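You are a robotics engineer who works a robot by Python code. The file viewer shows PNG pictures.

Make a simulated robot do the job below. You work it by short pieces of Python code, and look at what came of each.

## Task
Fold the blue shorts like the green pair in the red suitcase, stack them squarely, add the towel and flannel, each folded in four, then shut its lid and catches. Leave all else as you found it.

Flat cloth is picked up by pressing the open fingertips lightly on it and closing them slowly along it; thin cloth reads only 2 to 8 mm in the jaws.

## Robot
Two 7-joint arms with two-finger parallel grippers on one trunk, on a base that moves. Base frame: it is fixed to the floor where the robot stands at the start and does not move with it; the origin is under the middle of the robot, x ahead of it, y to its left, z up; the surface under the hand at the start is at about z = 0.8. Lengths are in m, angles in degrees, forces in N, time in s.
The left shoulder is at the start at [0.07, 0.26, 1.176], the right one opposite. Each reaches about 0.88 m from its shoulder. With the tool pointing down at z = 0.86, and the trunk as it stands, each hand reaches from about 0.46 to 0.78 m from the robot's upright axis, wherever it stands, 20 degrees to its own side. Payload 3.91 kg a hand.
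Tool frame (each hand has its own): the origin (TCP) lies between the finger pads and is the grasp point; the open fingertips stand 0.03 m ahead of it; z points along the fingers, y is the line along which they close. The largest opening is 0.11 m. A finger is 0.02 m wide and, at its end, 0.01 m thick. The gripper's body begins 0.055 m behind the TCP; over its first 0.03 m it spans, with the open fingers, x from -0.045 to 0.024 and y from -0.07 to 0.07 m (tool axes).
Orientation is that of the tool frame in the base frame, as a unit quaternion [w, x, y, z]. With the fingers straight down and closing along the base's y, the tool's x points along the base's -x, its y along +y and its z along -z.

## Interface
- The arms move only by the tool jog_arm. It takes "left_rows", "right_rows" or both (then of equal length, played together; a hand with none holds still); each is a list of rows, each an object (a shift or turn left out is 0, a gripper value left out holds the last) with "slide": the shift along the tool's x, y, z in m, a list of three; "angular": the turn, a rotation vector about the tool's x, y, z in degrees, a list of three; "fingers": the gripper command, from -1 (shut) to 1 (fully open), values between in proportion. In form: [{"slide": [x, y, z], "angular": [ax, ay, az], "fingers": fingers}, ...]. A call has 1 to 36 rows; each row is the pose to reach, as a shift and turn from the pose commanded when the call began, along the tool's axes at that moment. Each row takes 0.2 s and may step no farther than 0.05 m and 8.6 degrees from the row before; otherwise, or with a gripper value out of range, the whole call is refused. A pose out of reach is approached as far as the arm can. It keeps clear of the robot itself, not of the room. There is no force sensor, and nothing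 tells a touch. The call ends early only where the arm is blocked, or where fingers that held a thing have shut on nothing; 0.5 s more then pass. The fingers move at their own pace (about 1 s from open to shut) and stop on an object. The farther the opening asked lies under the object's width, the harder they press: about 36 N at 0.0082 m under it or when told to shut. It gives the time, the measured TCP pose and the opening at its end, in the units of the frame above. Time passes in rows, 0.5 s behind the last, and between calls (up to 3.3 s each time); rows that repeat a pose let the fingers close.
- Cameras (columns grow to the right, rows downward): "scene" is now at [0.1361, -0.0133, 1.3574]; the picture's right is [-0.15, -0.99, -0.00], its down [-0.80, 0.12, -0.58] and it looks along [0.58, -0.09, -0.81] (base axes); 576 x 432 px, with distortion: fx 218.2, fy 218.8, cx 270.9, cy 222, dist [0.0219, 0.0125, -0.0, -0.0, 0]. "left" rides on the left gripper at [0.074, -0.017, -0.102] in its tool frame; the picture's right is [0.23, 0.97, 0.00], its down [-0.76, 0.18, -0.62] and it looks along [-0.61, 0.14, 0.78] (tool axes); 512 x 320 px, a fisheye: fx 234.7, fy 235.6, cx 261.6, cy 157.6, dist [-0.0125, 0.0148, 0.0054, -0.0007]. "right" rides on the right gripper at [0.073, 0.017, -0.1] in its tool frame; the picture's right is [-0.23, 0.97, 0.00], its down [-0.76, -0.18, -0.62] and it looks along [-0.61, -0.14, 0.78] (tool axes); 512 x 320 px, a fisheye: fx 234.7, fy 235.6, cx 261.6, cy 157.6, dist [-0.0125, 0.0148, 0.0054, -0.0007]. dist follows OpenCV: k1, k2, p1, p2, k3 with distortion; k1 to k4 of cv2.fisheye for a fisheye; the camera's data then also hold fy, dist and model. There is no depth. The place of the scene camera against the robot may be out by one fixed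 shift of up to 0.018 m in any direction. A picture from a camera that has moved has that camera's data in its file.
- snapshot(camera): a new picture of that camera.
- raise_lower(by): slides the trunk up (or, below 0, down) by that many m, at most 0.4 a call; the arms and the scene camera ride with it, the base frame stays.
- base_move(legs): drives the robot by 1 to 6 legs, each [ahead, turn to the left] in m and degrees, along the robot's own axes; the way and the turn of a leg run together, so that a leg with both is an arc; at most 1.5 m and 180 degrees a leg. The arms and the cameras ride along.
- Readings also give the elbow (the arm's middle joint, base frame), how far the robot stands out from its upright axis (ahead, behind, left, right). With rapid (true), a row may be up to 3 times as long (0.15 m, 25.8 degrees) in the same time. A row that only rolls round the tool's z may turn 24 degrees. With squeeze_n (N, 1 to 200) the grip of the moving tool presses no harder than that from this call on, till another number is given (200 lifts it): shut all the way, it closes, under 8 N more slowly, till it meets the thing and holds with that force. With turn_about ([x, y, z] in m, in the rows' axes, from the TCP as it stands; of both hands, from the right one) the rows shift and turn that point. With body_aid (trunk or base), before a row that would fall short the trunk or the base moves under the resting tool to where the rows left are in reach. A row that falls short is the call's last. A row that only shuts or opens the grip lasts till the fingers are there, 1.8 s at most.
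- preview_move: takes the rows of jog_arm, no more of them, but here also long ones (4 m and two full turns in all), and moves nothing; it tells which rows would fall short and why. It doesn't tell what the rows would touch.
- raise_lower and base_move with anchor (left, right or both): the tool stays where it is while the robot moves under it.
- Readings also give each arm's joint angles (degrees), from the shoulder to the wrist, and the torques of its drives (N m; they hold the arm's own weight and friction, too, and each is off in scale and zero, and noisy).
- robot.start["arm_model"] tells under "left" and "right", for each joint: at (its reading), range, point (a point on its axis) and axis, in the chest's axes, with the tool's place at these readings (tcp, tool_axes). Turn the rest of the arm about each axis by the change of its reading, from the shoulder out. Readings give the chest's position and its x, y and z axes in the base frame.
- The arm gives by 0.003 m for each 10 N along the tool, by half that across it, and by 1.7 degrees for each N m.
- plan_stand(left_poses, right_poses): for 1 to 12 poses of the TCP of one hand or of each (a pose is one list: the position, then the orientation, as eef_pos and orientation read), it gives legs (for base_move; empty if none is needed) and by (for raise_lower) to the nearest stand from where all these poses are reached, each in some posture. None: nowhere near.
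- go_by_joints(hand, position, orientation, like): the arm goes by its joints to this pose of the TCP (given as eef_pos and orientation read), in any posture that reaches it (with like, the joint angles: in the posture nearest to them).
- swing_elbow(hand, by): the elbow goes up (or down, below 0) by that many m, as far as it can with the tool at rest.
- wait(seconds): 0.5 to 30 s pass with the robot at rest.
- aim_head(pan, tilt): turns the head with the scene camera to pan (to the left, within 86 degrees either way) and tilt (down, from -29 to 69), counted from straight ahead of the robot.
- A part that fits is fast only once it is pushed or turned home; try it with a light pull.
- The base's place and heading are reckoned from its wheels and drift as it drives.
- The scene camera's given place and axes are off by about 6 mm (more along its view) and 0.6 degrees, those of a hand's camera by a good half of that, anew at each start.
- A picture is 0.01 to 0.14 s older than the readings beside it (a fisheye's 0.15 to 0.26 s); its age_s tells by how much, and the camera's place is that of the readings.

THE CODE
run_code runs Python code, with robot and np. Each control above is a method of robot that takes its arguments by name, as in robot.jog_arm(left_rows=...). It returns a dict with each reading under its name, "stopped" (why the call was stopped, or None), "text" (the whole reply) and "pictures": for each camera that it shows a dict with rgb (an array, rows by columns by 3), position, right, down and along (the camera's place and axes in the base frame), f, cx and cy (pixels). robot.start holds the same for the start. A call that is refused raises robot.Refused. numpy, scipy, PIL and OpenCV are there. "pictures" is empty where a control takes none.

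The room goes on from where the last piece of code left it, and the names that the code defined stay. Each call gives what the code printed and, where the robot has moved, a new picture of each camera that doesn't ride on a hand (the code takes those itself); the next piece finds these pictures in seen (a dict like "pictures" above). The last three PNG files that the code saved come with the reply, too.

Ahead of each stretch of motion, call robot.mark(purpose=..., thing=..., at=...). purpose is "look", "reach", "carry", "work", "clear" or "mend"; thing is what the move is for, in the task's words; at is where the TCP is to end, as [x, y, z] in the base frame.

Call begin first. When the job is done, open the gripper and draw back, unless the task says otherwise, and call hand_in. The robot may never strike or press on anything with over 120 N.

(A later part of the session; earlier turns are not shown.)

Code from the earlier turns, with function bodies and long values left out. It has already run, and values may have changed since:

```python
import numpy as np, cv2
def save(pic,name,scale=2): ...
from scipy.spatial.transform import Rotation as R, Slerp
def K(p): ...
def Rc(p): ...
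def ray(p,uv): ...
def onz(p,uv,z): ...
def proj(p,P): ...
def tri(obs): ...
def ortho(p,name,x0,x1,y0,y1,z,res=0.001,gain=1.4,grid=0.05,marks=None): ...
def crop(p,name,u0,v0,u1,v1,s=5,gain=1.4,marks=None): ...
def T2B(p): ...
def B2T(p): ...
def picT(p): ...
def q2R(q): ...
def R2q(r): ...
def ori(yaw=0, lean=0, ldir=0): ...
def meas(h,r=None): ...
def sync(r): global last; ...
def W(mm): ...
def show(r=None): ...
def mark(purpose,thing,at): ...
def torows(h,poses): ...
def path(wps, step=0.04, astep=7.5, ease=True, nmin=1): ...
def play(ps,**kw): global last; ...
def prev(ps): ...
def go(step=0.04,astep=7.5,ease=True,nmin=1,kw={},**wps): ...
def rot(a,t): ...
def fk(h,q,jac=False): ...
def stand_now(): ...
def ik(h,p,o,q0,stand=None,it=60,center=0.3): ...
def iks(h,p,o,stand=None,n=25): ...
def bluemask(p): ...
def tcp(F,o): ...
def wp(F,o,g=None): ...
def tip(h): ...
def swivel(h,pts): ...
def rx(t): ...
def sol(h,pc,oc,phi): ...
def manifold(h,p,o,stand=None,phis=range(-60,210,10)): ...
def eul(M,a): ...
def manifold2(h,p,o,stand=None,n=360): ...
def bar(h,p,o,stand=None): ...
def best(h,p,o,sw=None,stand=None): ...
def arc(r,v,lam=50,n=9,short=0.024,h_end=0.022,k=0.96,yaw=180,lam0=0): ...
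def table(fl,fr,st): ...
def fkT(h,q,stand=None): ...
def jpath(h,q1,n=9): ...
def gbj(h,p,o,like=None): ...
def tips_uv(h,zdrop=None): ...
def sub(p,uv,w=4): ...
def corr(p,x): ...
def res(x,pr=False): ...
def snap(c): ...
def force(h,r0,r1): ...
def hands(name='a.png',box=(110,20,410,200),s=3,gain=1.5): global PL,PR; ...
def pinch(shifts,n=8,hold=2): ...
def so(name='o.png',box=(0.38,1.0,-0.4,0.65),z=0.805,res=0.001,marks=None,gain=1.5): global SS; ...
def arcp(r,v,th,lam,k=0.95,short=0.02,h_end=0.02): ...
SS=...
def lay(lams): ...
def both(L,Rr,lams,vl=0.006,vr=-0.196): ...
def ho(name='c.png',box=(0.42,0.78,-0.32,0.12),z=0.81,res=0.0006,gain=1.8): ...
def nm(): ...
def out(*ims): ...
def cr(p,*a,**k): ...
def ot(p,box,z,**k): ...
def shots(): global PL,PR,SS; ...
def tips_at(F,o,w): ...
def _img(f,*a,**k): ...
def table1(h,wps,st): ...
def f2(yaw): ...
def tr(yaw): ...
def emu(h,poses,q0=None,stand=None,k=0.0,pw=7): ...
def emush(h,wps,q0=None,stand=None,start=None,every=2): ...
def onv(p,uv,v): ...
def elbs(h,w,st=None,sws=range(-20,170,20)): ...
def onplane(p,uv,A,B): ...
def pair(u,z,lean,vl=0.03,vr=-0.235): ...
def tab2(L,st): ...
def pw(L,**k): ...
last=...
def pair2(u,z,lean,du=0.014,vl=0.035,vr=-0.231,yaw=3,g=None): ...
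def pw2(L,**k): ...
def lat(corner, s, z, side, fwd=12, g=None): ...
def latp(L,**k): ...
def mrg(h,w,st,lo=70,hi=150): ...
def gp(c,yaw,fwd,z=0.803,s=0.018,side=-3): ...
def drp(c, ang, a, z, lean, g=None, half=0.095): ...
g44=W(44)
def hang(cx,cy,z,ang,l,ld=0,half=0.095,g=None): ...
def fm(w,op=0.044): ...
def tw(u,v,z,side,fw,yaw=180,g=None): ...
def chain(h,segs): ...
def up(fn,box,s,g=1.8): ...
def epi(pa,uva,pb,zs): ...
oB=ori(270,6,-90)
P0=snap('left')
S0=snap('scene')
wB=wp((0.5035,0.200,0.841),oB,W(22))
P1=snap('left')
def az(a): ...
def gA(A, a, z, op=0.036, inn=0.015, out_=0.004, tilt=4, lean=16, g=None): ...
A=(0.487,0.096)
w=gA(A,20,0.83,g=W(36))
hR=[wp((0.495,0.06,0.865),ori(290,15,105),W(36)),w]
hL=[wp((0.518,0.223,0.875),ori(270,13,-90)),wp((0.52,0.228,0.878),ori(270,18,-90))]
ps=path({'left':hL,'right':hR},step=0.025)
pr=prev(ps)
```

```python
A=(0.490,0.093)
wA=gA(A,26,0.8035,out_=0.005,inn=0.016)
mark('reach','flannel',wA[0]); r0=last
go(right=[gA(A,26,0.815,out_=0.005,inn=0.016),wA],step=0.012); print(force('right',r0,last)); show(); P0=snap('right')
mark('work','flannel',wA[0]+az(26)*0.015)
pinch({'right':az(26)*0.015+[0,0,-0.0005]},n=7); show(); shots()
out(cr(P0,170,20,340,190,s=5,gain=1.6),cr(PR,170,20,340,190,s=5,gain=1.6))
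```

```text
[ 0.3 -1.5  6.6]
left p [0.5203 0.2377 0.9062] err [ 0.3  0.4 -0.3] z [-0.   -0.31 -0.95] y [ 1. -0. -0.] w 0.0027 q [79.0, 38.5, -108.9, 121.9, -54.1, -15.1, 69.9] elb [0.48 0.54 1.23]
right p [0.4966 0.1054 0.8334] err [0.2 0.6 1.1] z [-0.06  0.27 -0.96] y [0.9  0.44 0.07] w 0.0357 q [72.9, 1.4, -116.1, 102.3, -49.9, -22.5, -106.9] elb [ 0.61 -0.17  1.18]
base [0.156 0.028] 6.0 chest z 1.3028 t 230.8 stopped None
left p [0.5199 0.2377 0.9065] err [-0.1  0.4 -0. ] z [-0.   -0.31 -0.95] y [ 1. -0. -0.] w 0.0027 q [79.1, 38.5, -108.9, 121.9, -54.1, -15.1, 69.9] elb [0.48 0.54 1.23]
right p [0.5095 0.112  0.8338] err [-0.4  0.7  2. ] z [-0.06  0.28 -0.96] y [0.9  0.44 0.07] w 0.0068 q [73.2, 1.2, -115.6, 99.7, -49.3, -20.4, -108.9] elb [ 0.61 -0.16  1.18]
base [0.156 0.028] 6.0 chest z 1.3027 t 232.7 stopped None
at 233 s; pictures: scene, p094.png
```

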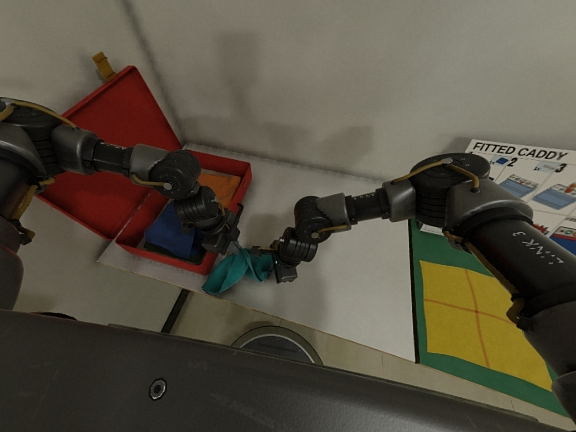

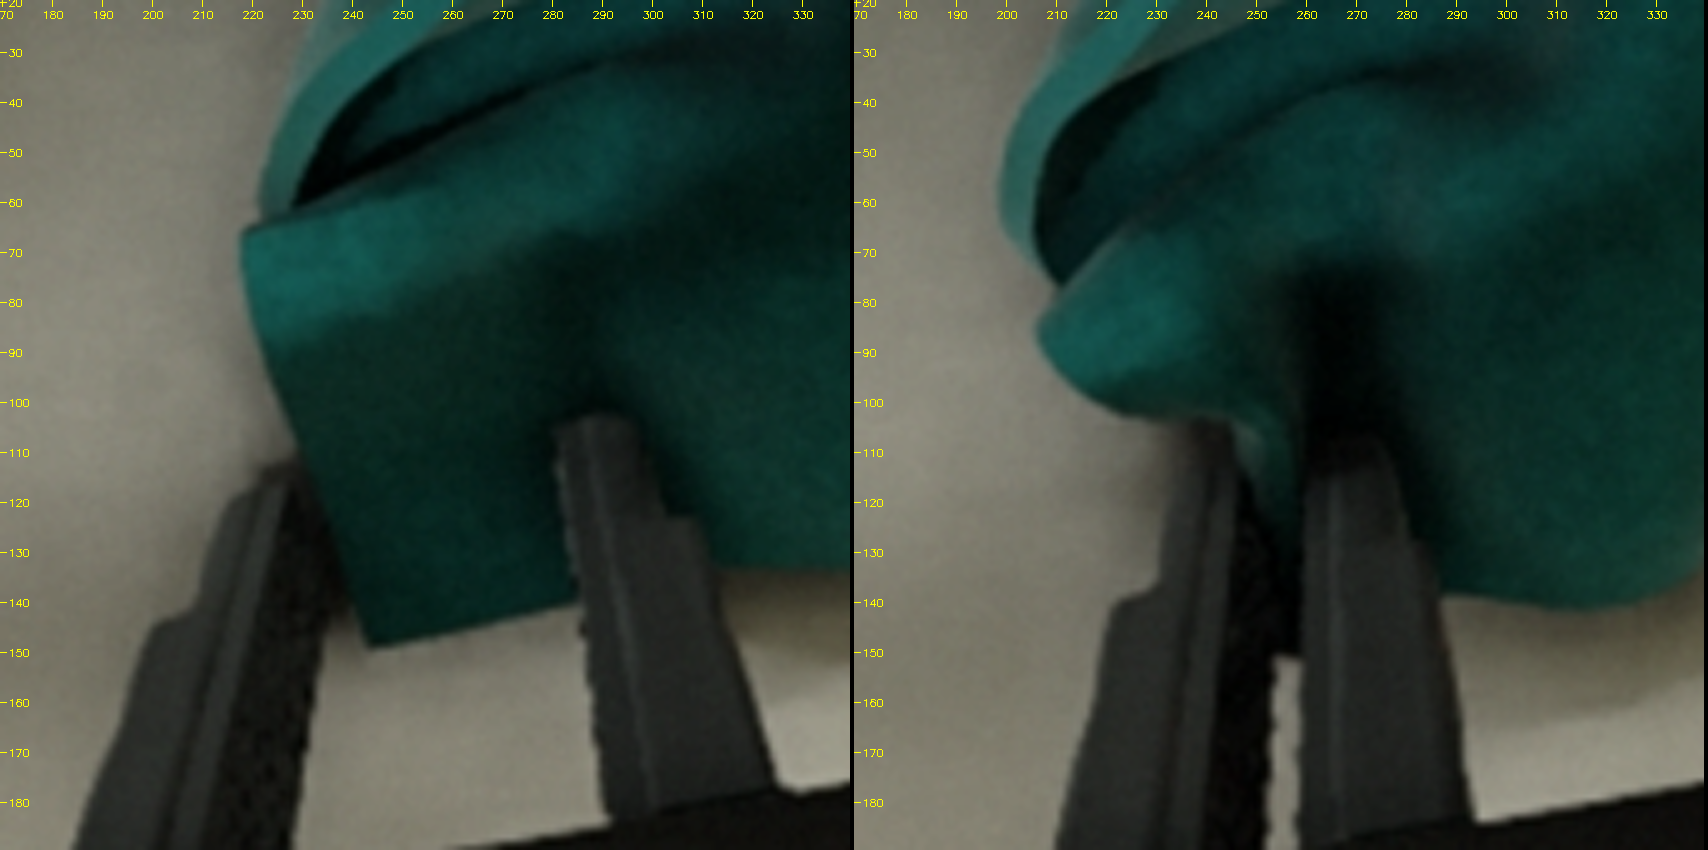

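```python
def ho(u,v,z,fwd,side=0,yaw=270,g=None): return wp((u,v,z),R.from_euler('y',-fwd,degrees=True)*R.from_euler('x',side,degrees=True)*ori(yaw),g)
print(ho(0,0,0,20,10)[1].as_matrix()[:,2])
LLw=[ho(0.535,0.21,0.91,2,-10),ho(0.59,0.18,0.99,8,-4),ho(0.68,0.145,1.09,16,0)]
LRw=[ho(0.53,0.075,0.865,3,15,yaw=288),ho(0.585,0.01,0.975,8,10,yaw=276),ho(0.68,-0.035,1.09,16,5)]
ps=path({'left':LLw,'right':LRw},step=0.03); pr=prev(ps); emush('left',LLw,every=3); emush('right',LRw,every=3)
if 'every row' in pr['text']:
    mark('work','flannel',LLw[-1][0]); play(ps); show(); shots()
    out(cr(PL,0,0,512,320,s=1.7,gain=1.4),cr(PR,0,0,512,320,s=1.7,gain=1.4))
    out(cr(SS,220,100,420,280,s=5,gain=1.3))
```

```text
[ 0.33682409  0.17364818 -0.92541658]
14 rows: every row is in reach
[0.53 0.23 0.92] [  82.   34. -109.  123.  -59.  -16.   77.] elb [0.5  0.52 1.25] w5 [0.54 0.3  1.18] err 0.000
[0.57 0.19 1.  ] [  96.   20. -107.  123.  -70.  -10.   94.] elb [0.55 0.44 1.33] w5 [0.56 0.21 1.27] err 0.000
[0.64 0.16 1.08] [ 107.   13. -105.  113.  -73.   -2.   94.] elb [0.55 0.39 1.4 ] w5 [0.58 0.16 1.34] err 0.000
[0.67 0.14 1.12] [ 111.   10. -105.  106.  -73.    1.   90.] elb [0.55 0.37 1.43] w5 [0.6  0.15 1.38] err 0.000
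[0.51 0.1  0.85] [  75.    3. -115.  104.  -51.  -22. -105.] elb [ 0.61 -0.17  1.19] w5 [0.55 0.03 1.1 ] err 0.000
[0.55 0.04 0.94] [  86.   10. -111.  119.  -62.  -23.  -83.] elb [ 0.63 -0.22  1.27] w5 [ 0.55 -0.01  1.19] err 0.000
[ 0.59 -0.    1.02] [ 100.   16. -107.  124.  -68.  -13.  -73.] elb [ 0.63 -0.26  1.36] w5 [ 0.57 -0.04  1.29] err 0.000
[ 0.66 -0.03  1.11] [ 111.   20. -106.  119.  -71.   -3.  -77.] elb [ 0.61 -0.29  1.43] w5 [ 0.59 -0.06  1.36] err 0.000
[ 0.67 -0.04  1.12] [ 113.   20. -107.  117.  -71.   -2.  -78.] elb [ 0.6  -0.29  1.43] w5 [ 0.6  -0.06  1.38] err 0.000
left p [0.6721 0.1454 1.1186] err [ 0.3  0.4 -0.2] z [ 0.27 -0.   -0.96] y [ 0.96 -0.    0.27] w 0.0027 q [113.8, 9.0, -109.3, 106.7, -68.9, 2.2, 91.0] elb [0.54 0.36 1.45]
right p [ 0.6717 -0.0365  1.1189] err [-0.1  1.1  0.2] z [ 0.27  0.08 -0.96] y [ 0.96 -0.    0.27] w 0.0057 q [114.6, 19.1, -109.6, 117.5, -68.4, -1.1, -77.2] elb [ 0.6  -0.28  1.45]
base [0.156 0.028] 6.0 chest z 1.3025 t 236.0 stopped None
at 237 s; pictures: scene, p095.png, p096.png
```

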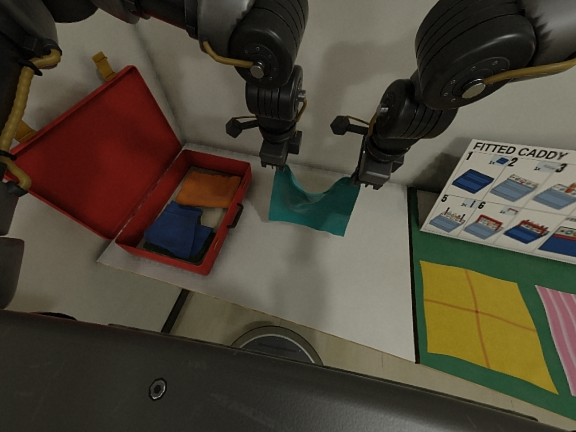

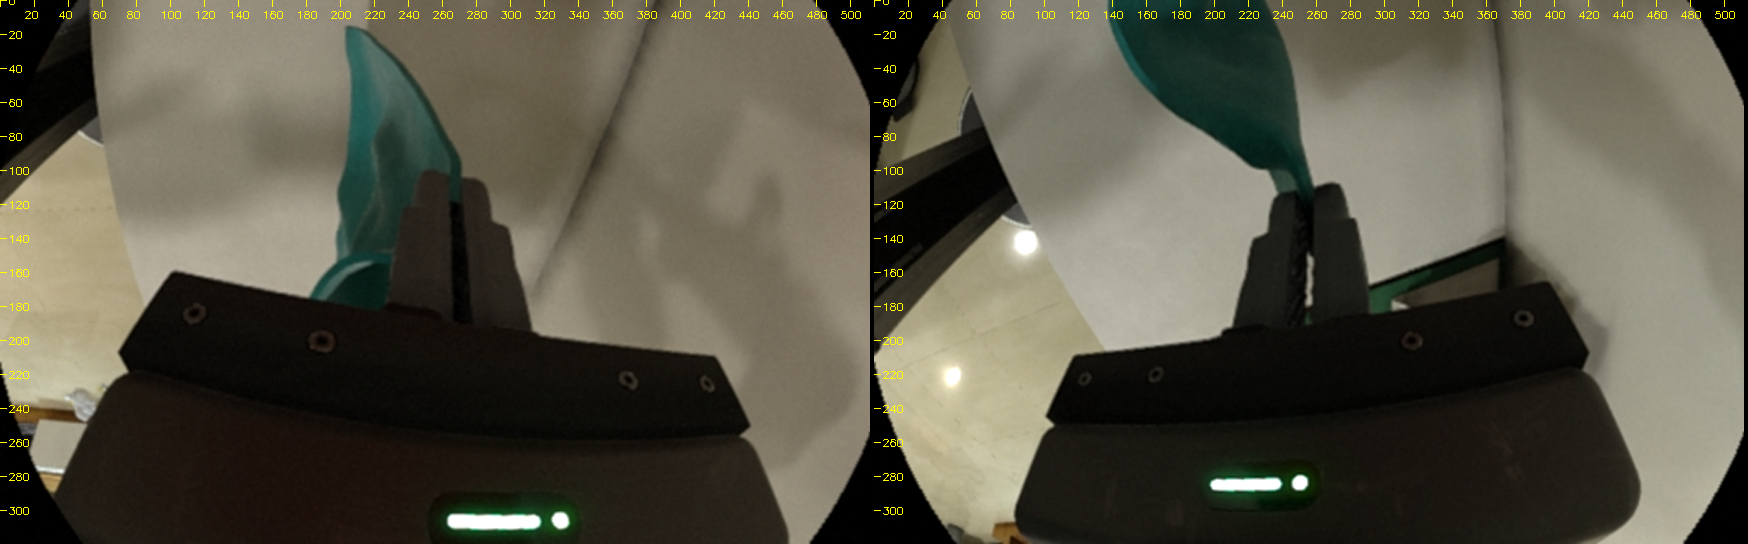

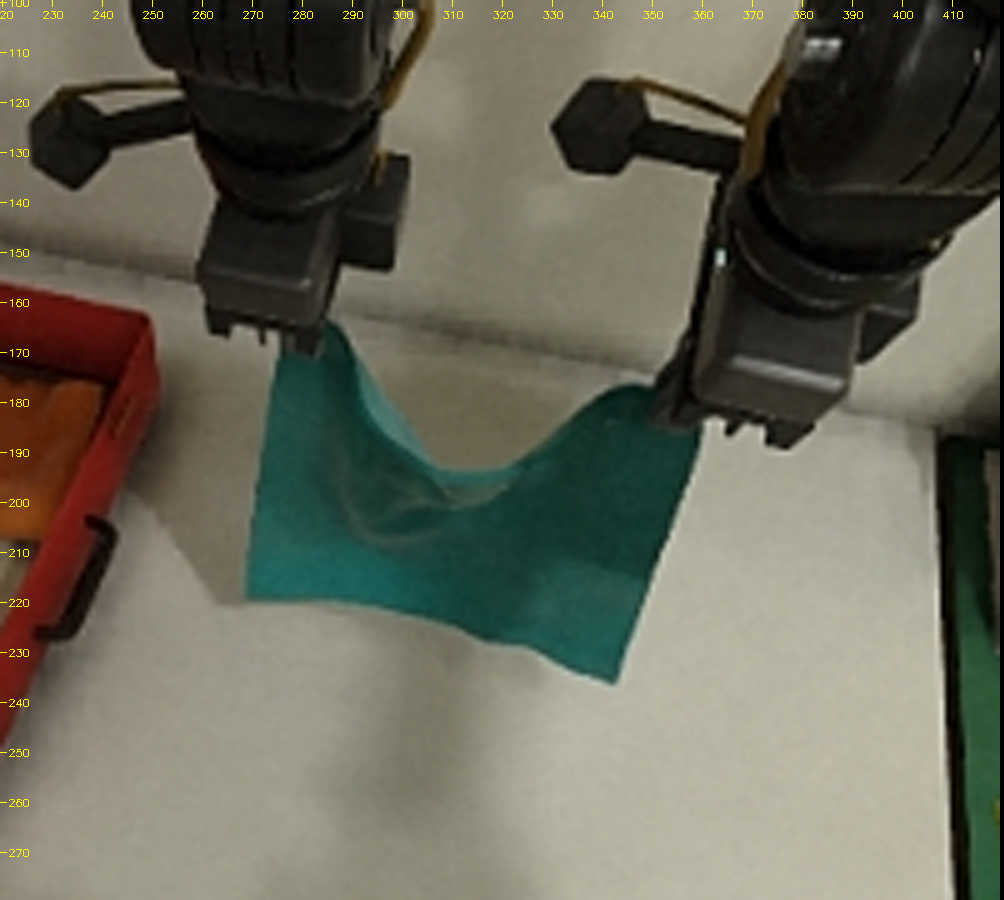

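```python
X,e=tri([(PL,(204.5,16)),(SS,(268.7,219.5))]); print(X,e)
for z in (X[2]-0.015,X[2],X[2]+0.015): 
    Y=onz(SS,[(343,236.5)],z)[0]; print(Y,np.linalg.norm(X-Y),np.linalg.norm(Y-tip('right')))
print(tip('left'),tip('right'),np.linalg.norm(X-tip('left')))
```

```text
[0.65476529 0.17467659 0.8682002 ] [0.0029, 0.0029]
[ 0.66876232 -0.07279262  0.8532002 ] 0.24831820538210417 0.24037171568526158
[ 0.65958455 -0.06979582  0.8682002 ] 0.24451990853905217 0.22574358827008226
[ 0.65040677 -0.06679901  0.8832002 ] 0.24198029912194902 0.2116085974909161
[0.68029403 0.14535436 1.0897543 ] [ 0.67991407 -0.03396305  1.09015265] 0.22493939515456254
at 237 s; pictures: none, as the robot has not moved
```

```python
VL,VR=0.170,-0.046
LLw=[ho(0.715,0.16,1.085,16),ho(0.74,VL,1.045,16)]
LRw=[ho(0.715,-0.042,1.085,16,3),ho(0.74,VR,1.045,16,2)]
mark('work','flannel',LLw[-1][0]); go(left=LLw,right=LRw,step=0.02); show(); shots()
out(cr(PL,0,0,512,320,s=1.7,gain=1.4),cr(PR,0,0,512,320,s=1.7,gain=1.4))
out(cr(SS,220,100,420,280,s=5,gain=1.3,marks=[(0.74,v,z) for v in (VL+0.014,VR-0.017) for z in (0.8,0.82)]))
```

```text
left p [0.7317 0.1696 1.0739] err [ 0.  -0.4  0.1] z [ 0.27 -0.   -0.96] y [ 0.96 -0.    0.27] w 0.0027 q [107.4, 9.5, -113.5, 93.0, -65.0, 0.5, 77.4] elb [0.56 0.37 1.4 ]
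right p [ 0.732  -0.0469  1.0737] err [ 0.3  0.1 -0.1] z [ 0.27  0.03 -0.96] y [ 0.96 -0.    0.27] w 0.0057 q [108.5, 17.6, -114.0, 103.2, -66.7, -2.8, -89.6] elb [ 0.61 -0.27  1.41]
base [0.156 0.028] 6.0 chest z 1.3025 t 238.8 stopped None
at 240 s; pictures: scene, p097.png, p098.png
```

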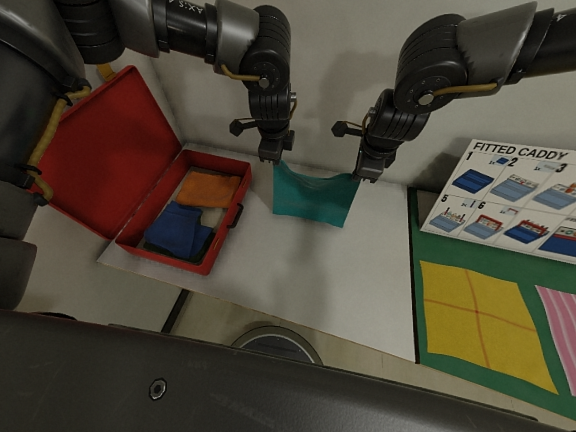

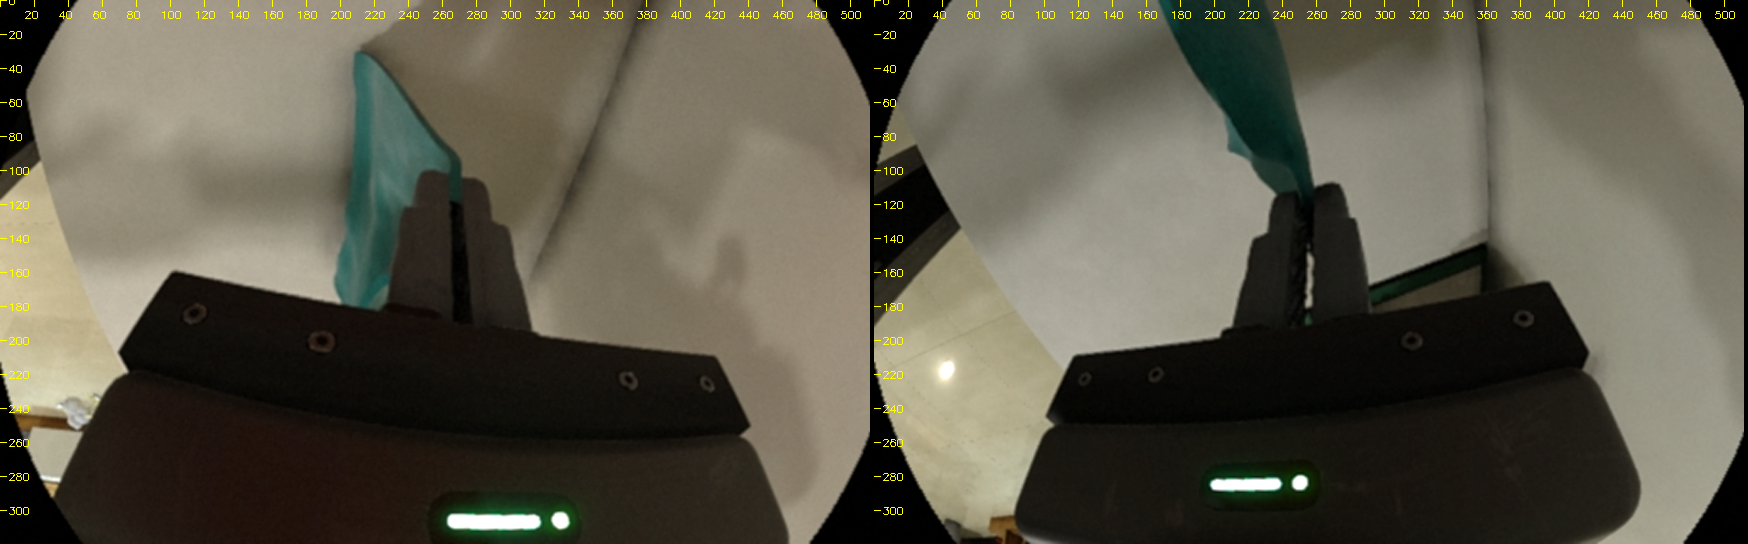

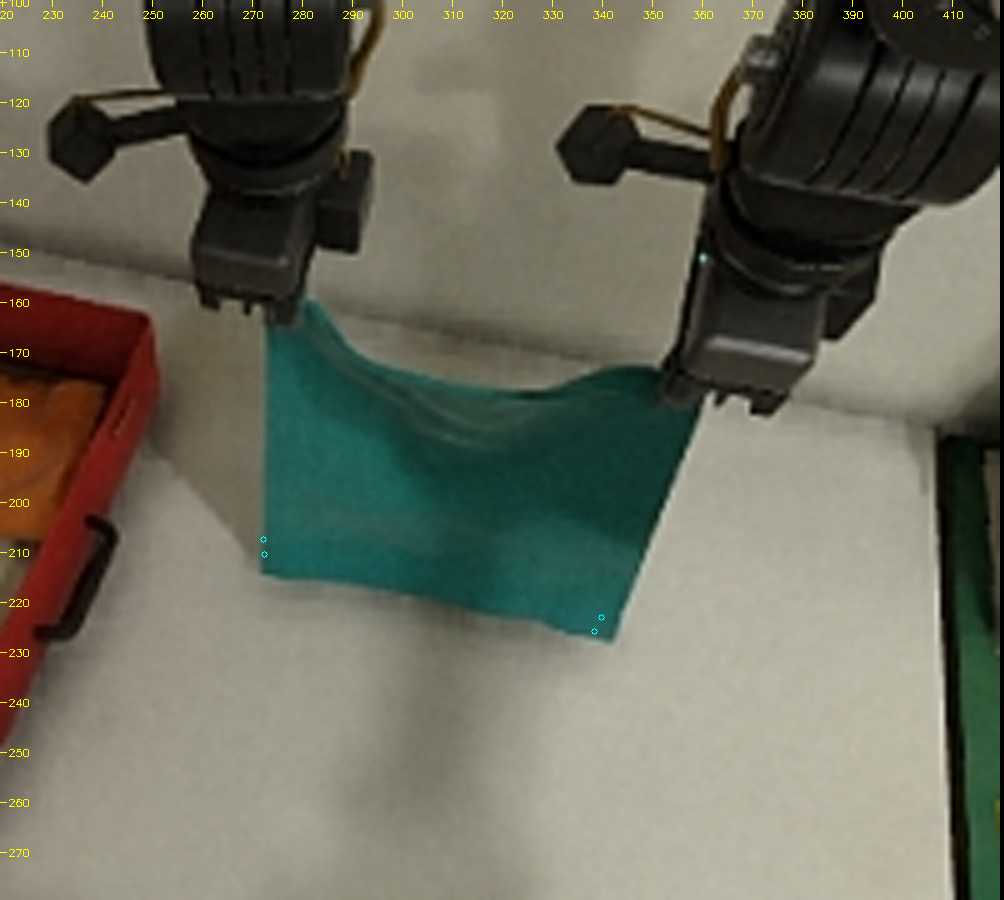

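```python
X,e=tri([(PL,(210,30)),(SS,(271.8,214.3))]); print(X,e,np.linalg.norm(X-tip('left')))
for z in (0.803,0.81,0.82):
    X=onz(SS,[(271.8,214.3)],z)[0];Y=onz(SS,[(342.3,228)],z)[0]; print(X.round(3),Y.round(3),np.linalg.norm(X-Y), onz(PL,[(210,30)],z)[0].round(3))
```

```text
[0.72523959 0.17971583 0.79854148] [0.0021, 0.0021] 0.24716080541824167
[0.721 0.181 0.803] [ 0.733 -0.077  0.803] 0.2575476226811621 [0.726 0.179 0.803]
[0.716 0.179 0.81 ] [ 0.728 -0.075  0.81 ] 0.25487175733409295 [0.725 0.18  0.81 ]
[0.71  0.177 0.82 ] [ 0.722 -0.073  0.82 ] 0.2510490925525657 [0.724 0.182 0.82 ]
at 240 s; pictures: none, as the robot has not moved
```

```python
VL,VR=0.169,-0.056
pts=[(0.705,1.04,15),(0.655,0.99,13),(0.598,0.93,11)]
LLw=[ho(u,VL,z,l) for u,z,l in pts]; LRw=[ho(u,VR,z,l,2) for u,z,l in pts]
ps=path({'left':LLw,'right':LRw},step=0.022); pr=prev(ps)
if 'every row' in pr['text']:
    mark('work','flannel',LLw[-1][0]); play(ps); show(); shots()
    out(cr(PL,0,0,512,320,s=1.7,gain=1.4),cr(PR,0,0,512,320,s=1.7,gain=1.4))
    out(cr(SS,220,160,400,300,s=5,gain=1.3),ot(SS,(0.55,0.80,-0.12,0.22),0.803,res=0.0005))
```

```text
10 rows: every row is in reach
left p [0.593  0.1688 0.9593] err [ 0.8 -0.2 -0.1] z [ 0.19  0.   -0.98] y [ 0.98 -0.    0.19] w 0.0027 q [97.2, 9.9, -118.2, 116.2, -64.1, -15.9, 97.7] elb [0.57 0.37 1.33]
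right p [ 0.5924 -0.0565  0.9592] err [ 0.1  0.5 -0.2] z [ 0.19  0.03 -0.98] y [0.98 0.   0.19] w 0.0057 q [96.5, 15.1, -118.4, 124.4, -66.6, -20.3, -68.0] elb [ 0.63 -0.25  1.33]
base [0.156 0.028] 6.0 chest z 1.2997 t 244.4 stopped None
at 245 s; pictures: scene, p099.png, p100.png
```

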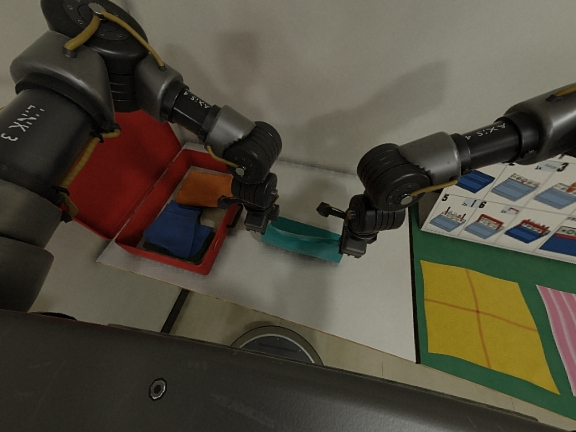

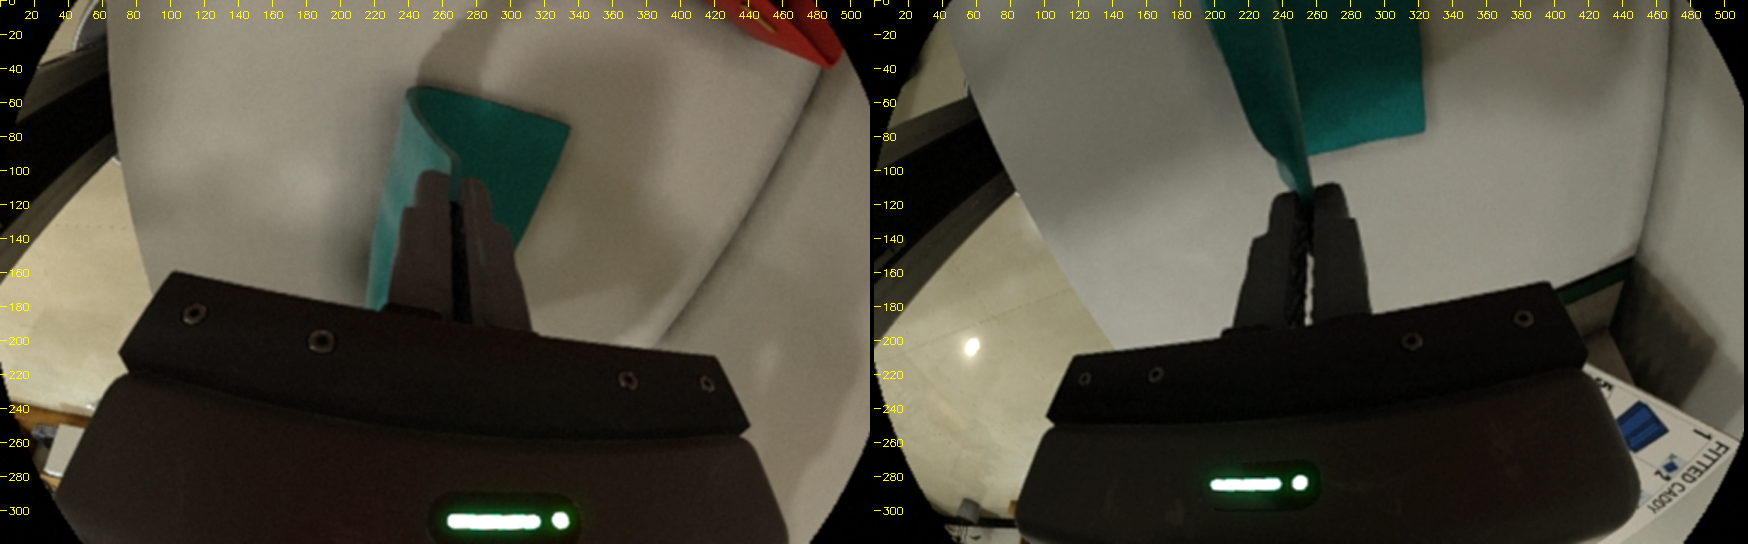

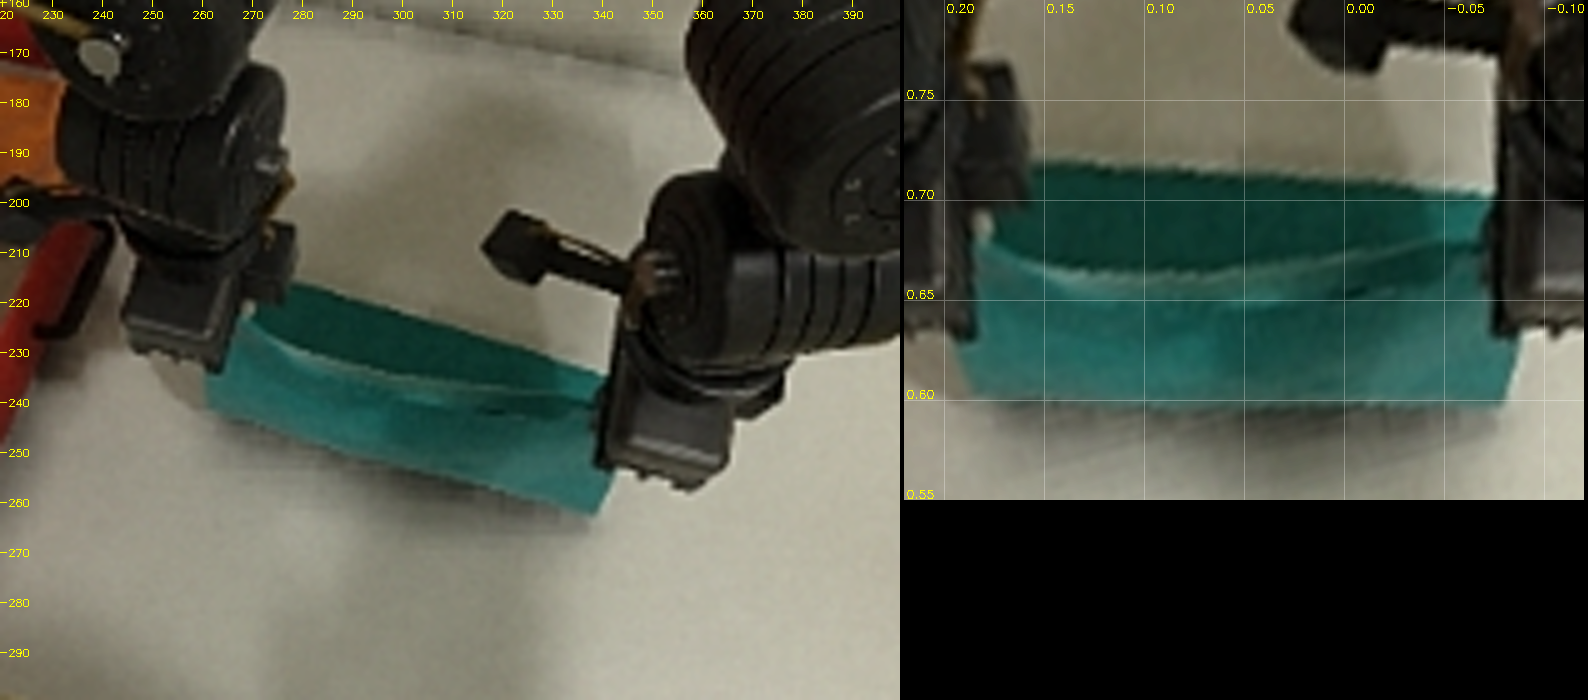

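```python
print(onz(PL,[(335.5,74),(262,52)],0.803).round(4), onz(PR,[(324,76),(262,90)],0.803).round(4))
out(ot(PL,(0.56,0.76,0.05,0.22),0.803,res=0.0004,gain=1.4),ot(PR,(0.56,0.76,-0.12,0.05),0.803,res=0.0004,gain=1.4))
```

```text
[[0.7183 0.1751 0.803 ]
 [0.6207 0.1818 0.803 ]] [[ 0.7004 -0.0815  0.803 ]
 [ 0.6192 -0.0793  0.803 ]]
at 245 s; pictures: p101.png
```

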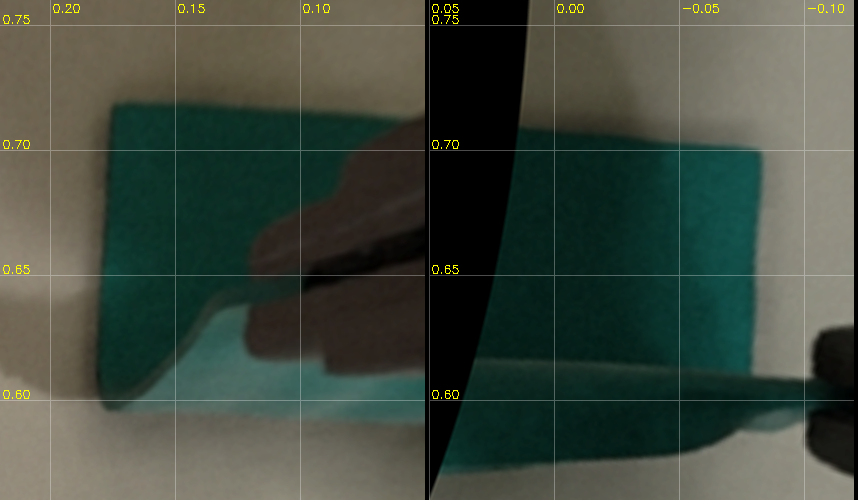

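```python
LLw=[ho(0.648,0.165,0.876,9,yaw=268),ho(0.694,0.161,0.818,6,yaw=266)]
LRw=[ho(0.635,-0.060,0.876,9,2,yaw=268),ho(0.667,-0.064,0.818,6,2,yaw=266)]
ps=path({'left':LLw,'right':LRw},step=0.022); pr=prev(ps)
if 'every row' in pr['text']:
    mark('work','flannel',LLw[-1][0]); play(ps); show(); shots()
    out(cr(PL,100,20,400,220,s=3,gain=1.5),cr(PR,100,20,400,220,s=3,gain=1.5))
    out(ot(PL,(0.56,0.76,0.05,0.22),0.806,res=0.0004,gain=1.4),ot(PR,(0.56,0.76,-0.12,0.05),0.806,res=0.0004,gain=1.4),ot(SS,(0.56,0.76,-0.12,0.22),0.806,res=0.0004))
```

```text
8 rows: every row is in reach
left p [0.6907 0.1616 0.8479] err [-0.1  0.6  0.1] z [ 0.11  0.   -0.99] y [ 0.99 -0.07  0.11] w 0.0027 q [83.6, 3.6, -123.0, 77.3, -54.0, -5.2, 65.9] elb [0.57 0.33 1.24]
right p [ 0.6637 -0.0649  0.848 ] err [-0.1  0.2  0.2] z [ 0.11  0.03 -0.99] y [ 0.99 -0.07  0.11] w 0.0057 q [83.4, 17.0, -122.1, 95.7, -54.0, -15.4, -93.1] elb [ 0.62 -0.27  1.24]
base [0.156 0.028] 6.0 chest z 1.3026 t 247.0 stopped None
at 247 s; pictures: scene, p102.png, p103.png
```

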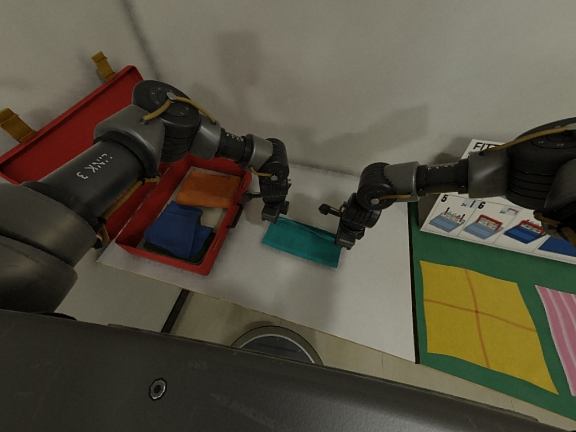

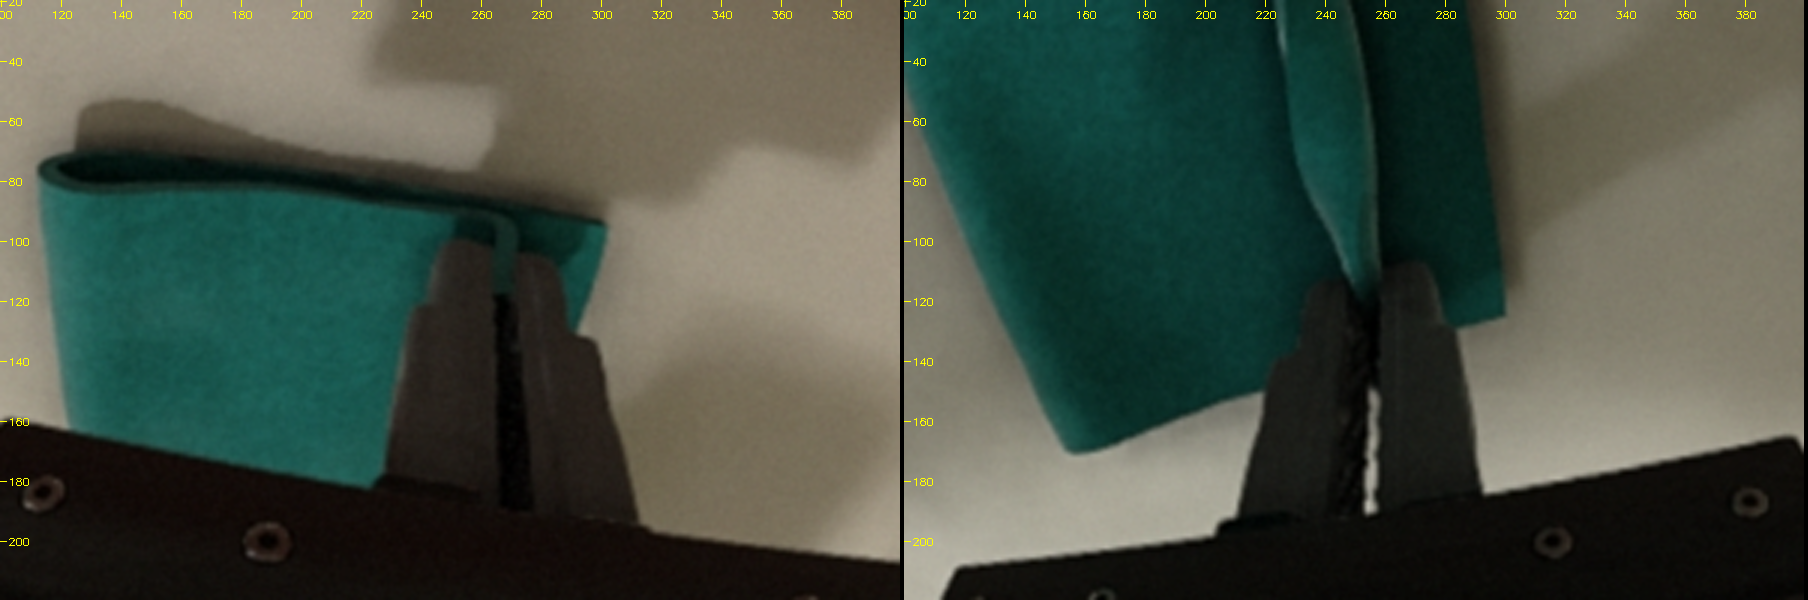

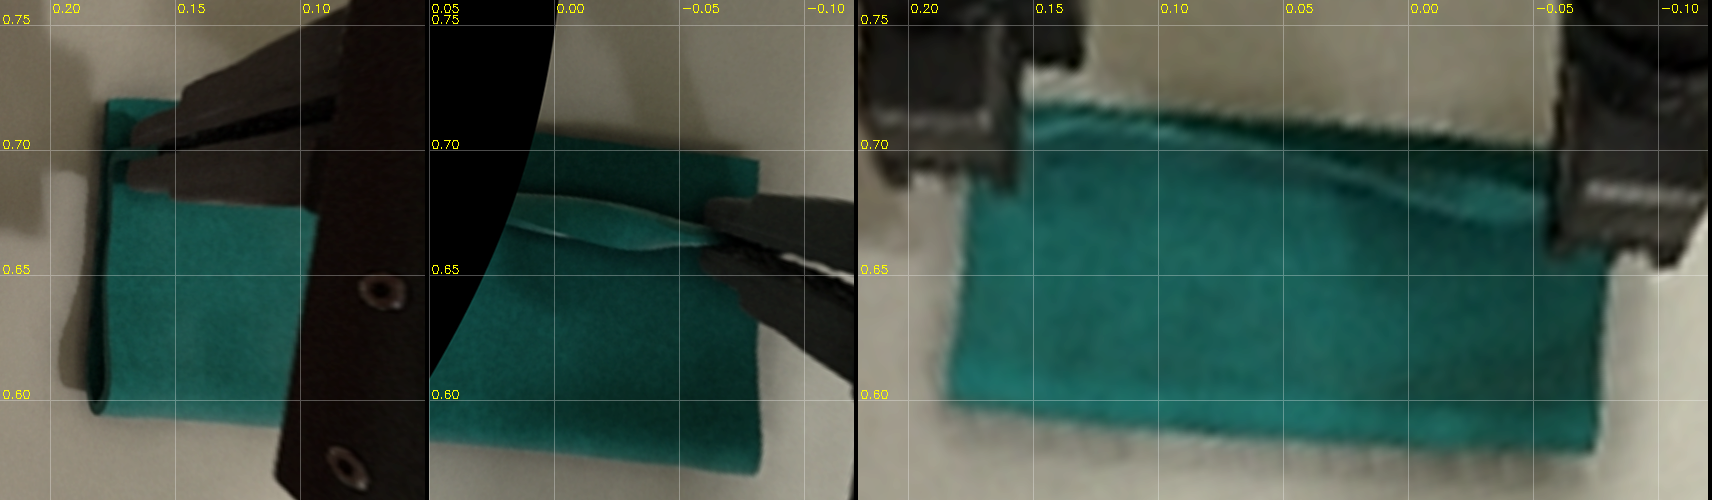

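```python
def rel(u0,v0,side):
    e=az(-4); P=lambda d,z,g: ho(u0+d*e[0],v0+d*e[1],z,6,side,yaw=266,g=g)
    return [([P(0.002,0.818,W(14)),P(0.013,0.819,W(30)),P(0.036,0.821,W(30))],dict(step=0.008,ease=False)),([P(0.04,0.845,W(30)),P(0.03,0.885,W(30))],dict(step=0.025))]
ps={'left':chain('left',rel(0.694,0.161,0)),'right':chain('right',rel(0.667,-0.064,2))}
print(len(ps['left']),len(ps['right']))
mark('clear','flannel',ps['left'][-1][0]); play(ps); show(); shots()
out(cr(PL,100,0,400,200,s=3,gain=1.5),cr(PR,100,0,400,200,s=3,gain=1.5))
out(ot(PL,(0.56,0.76,0.05,0.22),0.806,res=0.0004,gain=1.4),ot(PR,(0.56,0.76,-0.12,0.05),0.806,res=0.0004,gain=1.4),ot(SS,(0.56,0.76,-0.12,0.22),0.806,res=0.0004))
```

```text
9 9
left p [0.7217 0.1589 0.9151] err [ 0.9 -0.   0.3] z [ 0.1  -0.   -0.99] y [ 0.99 -0.07  0.1 ] w 0.0296 q [90.5, 3.2, -120.8, 76.4, -57.8, 1.8, 65.3] elb [0.58 0.33 1.29]
right p [ 0.6942 -0.0671  0.9143] err [ 0.4 -0.  -0.5] z [ 0.11  0.04 -0.99] y [ 0.99 -0.07  0.1 ] w 0.0296 q [91.0, 18.4, -119.7, 97.0, -57.8, -8.4, -92.8] elb [ 0.63 -0.28  1.3 ]
base [0.156 0.028] 6.0 chest z 1.3044 t 249.6 stopped None
at 250 s; pictures: scene, p104.png, p105.png
```

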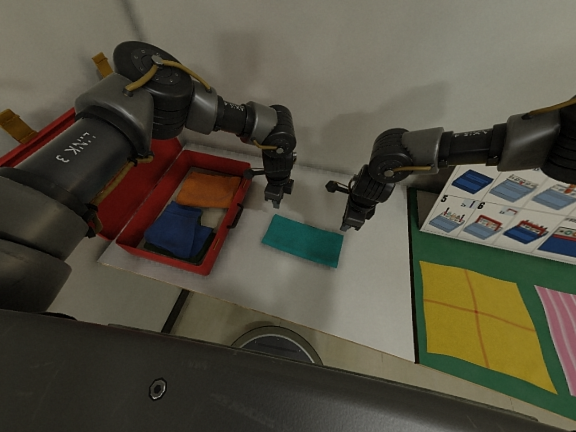

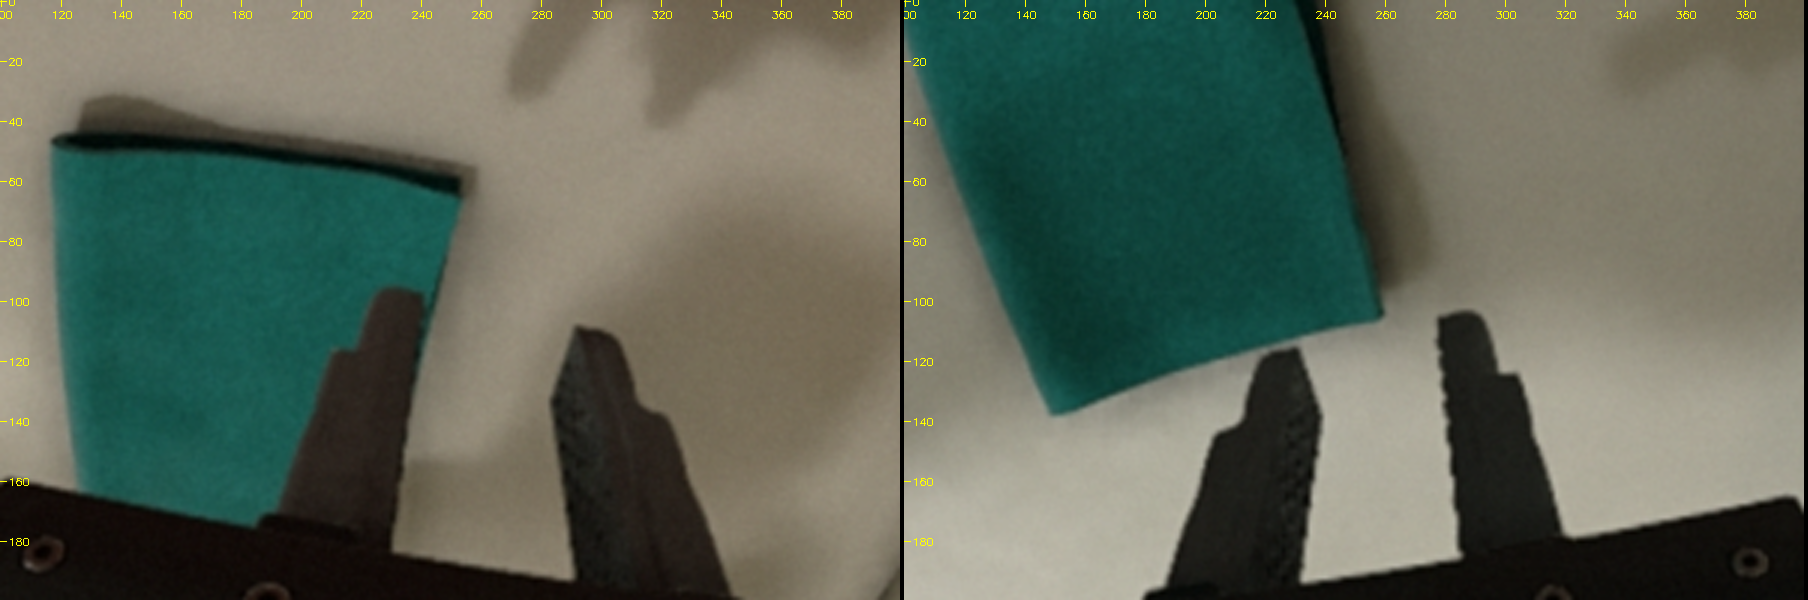

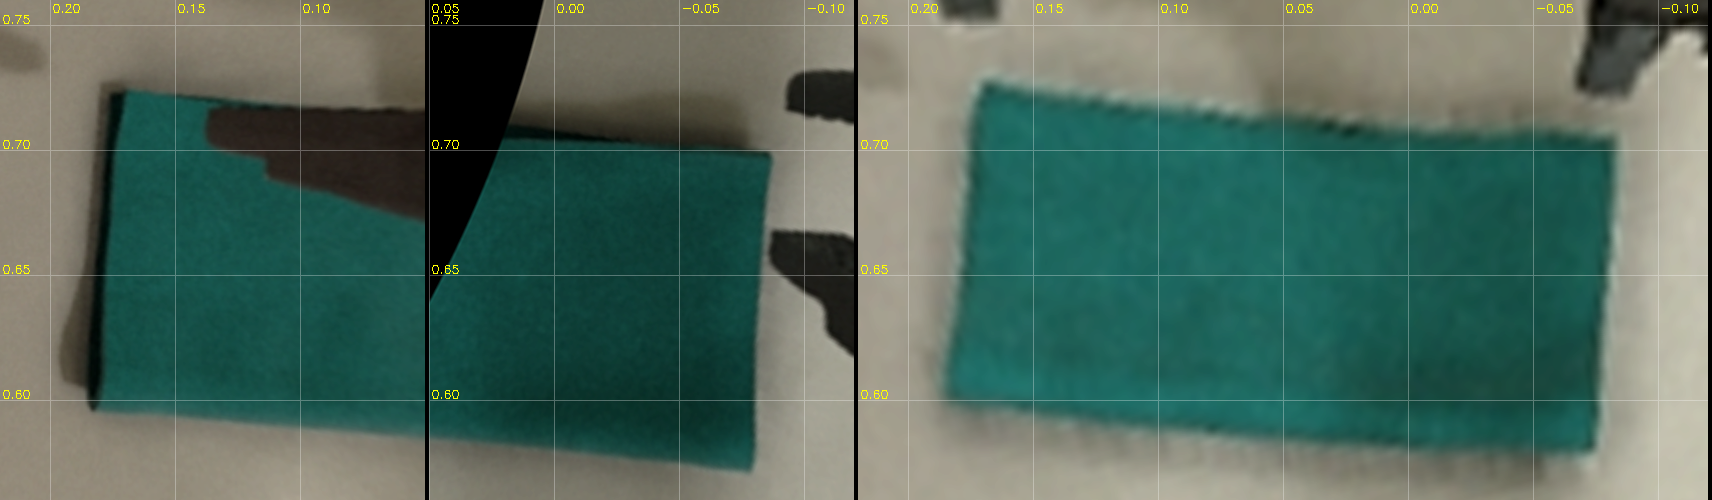

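```python
ez=R.from_euler('z',-4,degrees=True)
def fg(z,s=0.016,side=-5,fw=16,g=None,E=(0.660,0.179)):
    F=np.array([E[0],E[1],0])+ez.apply([0,-s,0]); F[2]=z
    return wp(F,ez*R.from_euler('x',side,degrees=True)*ori(180,fw,0),g)
aL=[wp((0.69,0.162,0.875),ori(220,11,0),g44),fg(0.835)]
qL=emush('left',aL+[fg(0.804)],every=4)
CL=[tw(0.665,0.14,0.88,0,16),tw(0.70,0.17,1.03,8,16),tw(0.74,0.26,1.13,12,16),tw(0.758,0.375,1.12,16,16),tw(0.758,0.375,1.06,16,16),tw(0.758,0.51,0.94,28,16),tw(0.758,0.415,0.845,6,16),tw(0.758,0.38,0.845,4,16)]
emush('left',CL,q0=qL,start=fg(0.804),every=3)
pr=prev(path({'left':aL+[fg(0.804)]+CL}))
if 'every row' in pr['text']:
    mark('reach','flannel',fg(0.804)[0]); go(left=aL); show(); shots()
    out(cr(PL,100,0,420,200,s=3,gain=1.5,marks=fm(fg(0.804))),ot(PL,(0.58,0.75,0.08,0.24),0.805,res=0.0003,gain=1.5,marks=fm(fg(0.804))))
```

```text
[0.72 0.16 0.91] [  91.    3. -121.   78.  -58.    1.   62.] elb [0.58 0.33 1.29] w5 [0.69 0.16 1.18] err 0.000
[0.69 0.16 0.91] [  93.    4. -125.   87.  -53.   -5.   40.] elb [0.58 0.34 1.3 ] w5 [0.66 0.16 1.17] err 0.000
[0.67 0.16 0.9 ] [  93.    6. -129.   96.  -48.  -14.   16.] elb [0.57 0.35 1.3 ] w5 [0.63 0.17 1.16] err 0.000
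[0.65 0.17 0.85] [  88.    8. -133.   98.  -39.  -21.  -14.] elb [0.57 0.37 1.27] w5 [0.61 0.2  1.11] err 0.000
[0.65 0.17 0.83] [  85.    8. -133.   95.  -38.  -22.  -16.] elb [0.57 0.37 1.25] w5 [0.61 0.2  1.09] err 0.000
[0.65 0.16 0.85] [  87.    7. -130.   96.  -43.  -22.  -12.] elb [0.57 0.35 1.26] w5 [0.61 0.18 1.11] err 0.000
[0.67 0.14 0.96] [  98.    2. -123.  101.  -60.  -13.    1.] elb [0.58 0.33 1.34] w5 [0.61 0.13 1.22] err 0.000
[0.69 0.17 1.06] [ 110.    4. -119.  100.  -68.   -1.   -3.] elb [0.56 0.33 1.42] w5 [0.62 0.13 1.32] err 0.000
[0.73 0.24 1.15] [ 120.   10. -120.   96.  -71.    9.  -16.] elb [0.53 0.37 1.48] w5 [0.64 0.18 1.4 ] err 0.000
[0.75 0.36 1.15] [ 121.   20. -127.   93.  -69.    6.  -30.] elb [0.51 0.44 1.47] w5 [0.67 0.28 1.4 ] err 0.000
[0.75 0.37 1.07] [ 112.   21. -129.   92.  -66.   -3.  -30.] elb [0.53 0.44 1.42] w5 [0.68 0.3  1.31] err 0.000
[0.75 0.48 0.99] [ 103.   27. -135.   85.  -61.  -13.  -41.] elb [0.52 0.48 1.36] w5 [0.69 0.38 1.23] err 0.000
[0.75 0.46 0.9 ] [  92.   29. -130.   78.  -51.  -13.  -47.] elb [0.52 0.49 1.29] w5 [0.69 0.4  1.16] err 0.000
[0.75 0.38 0.87] [  86.   27. -123.   78.  -47.  -11.  -44.] elb [0.53 0.48 1.26] w5 [0.69 0.37 1.13] err 0.000
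38 rows: every row is in reach
left p [0.6507 0.1659 0.8632] err [-0.1 -0.2 -0.5] z [ 0.27 -0.11 -0.96] y [-0.07 -0.99  0.09] w 0.0437 q [85.4, 11.8, -124.3, 98.4, -46.0, -23.4, -16.9] elb [0.56 0.39 1.25]
right p [ 0.694  -0.0671  0.9145] err [ 0.3  0.1 -0.3] z [ 0.11  0.04 -0.99] y [ 0.99 -0.07  0.1 ] w 0.0296 q [91.2, 18.5, -119.6, 97.1, -57.9, -8.2, -92.7] elb [ 0.63 -0.28  1.3 ]
base [0.156 0.028] 6.0 chest z 1.3027 t 252.9 stopped None
at 253 s; pictures: scene, p106.png
```

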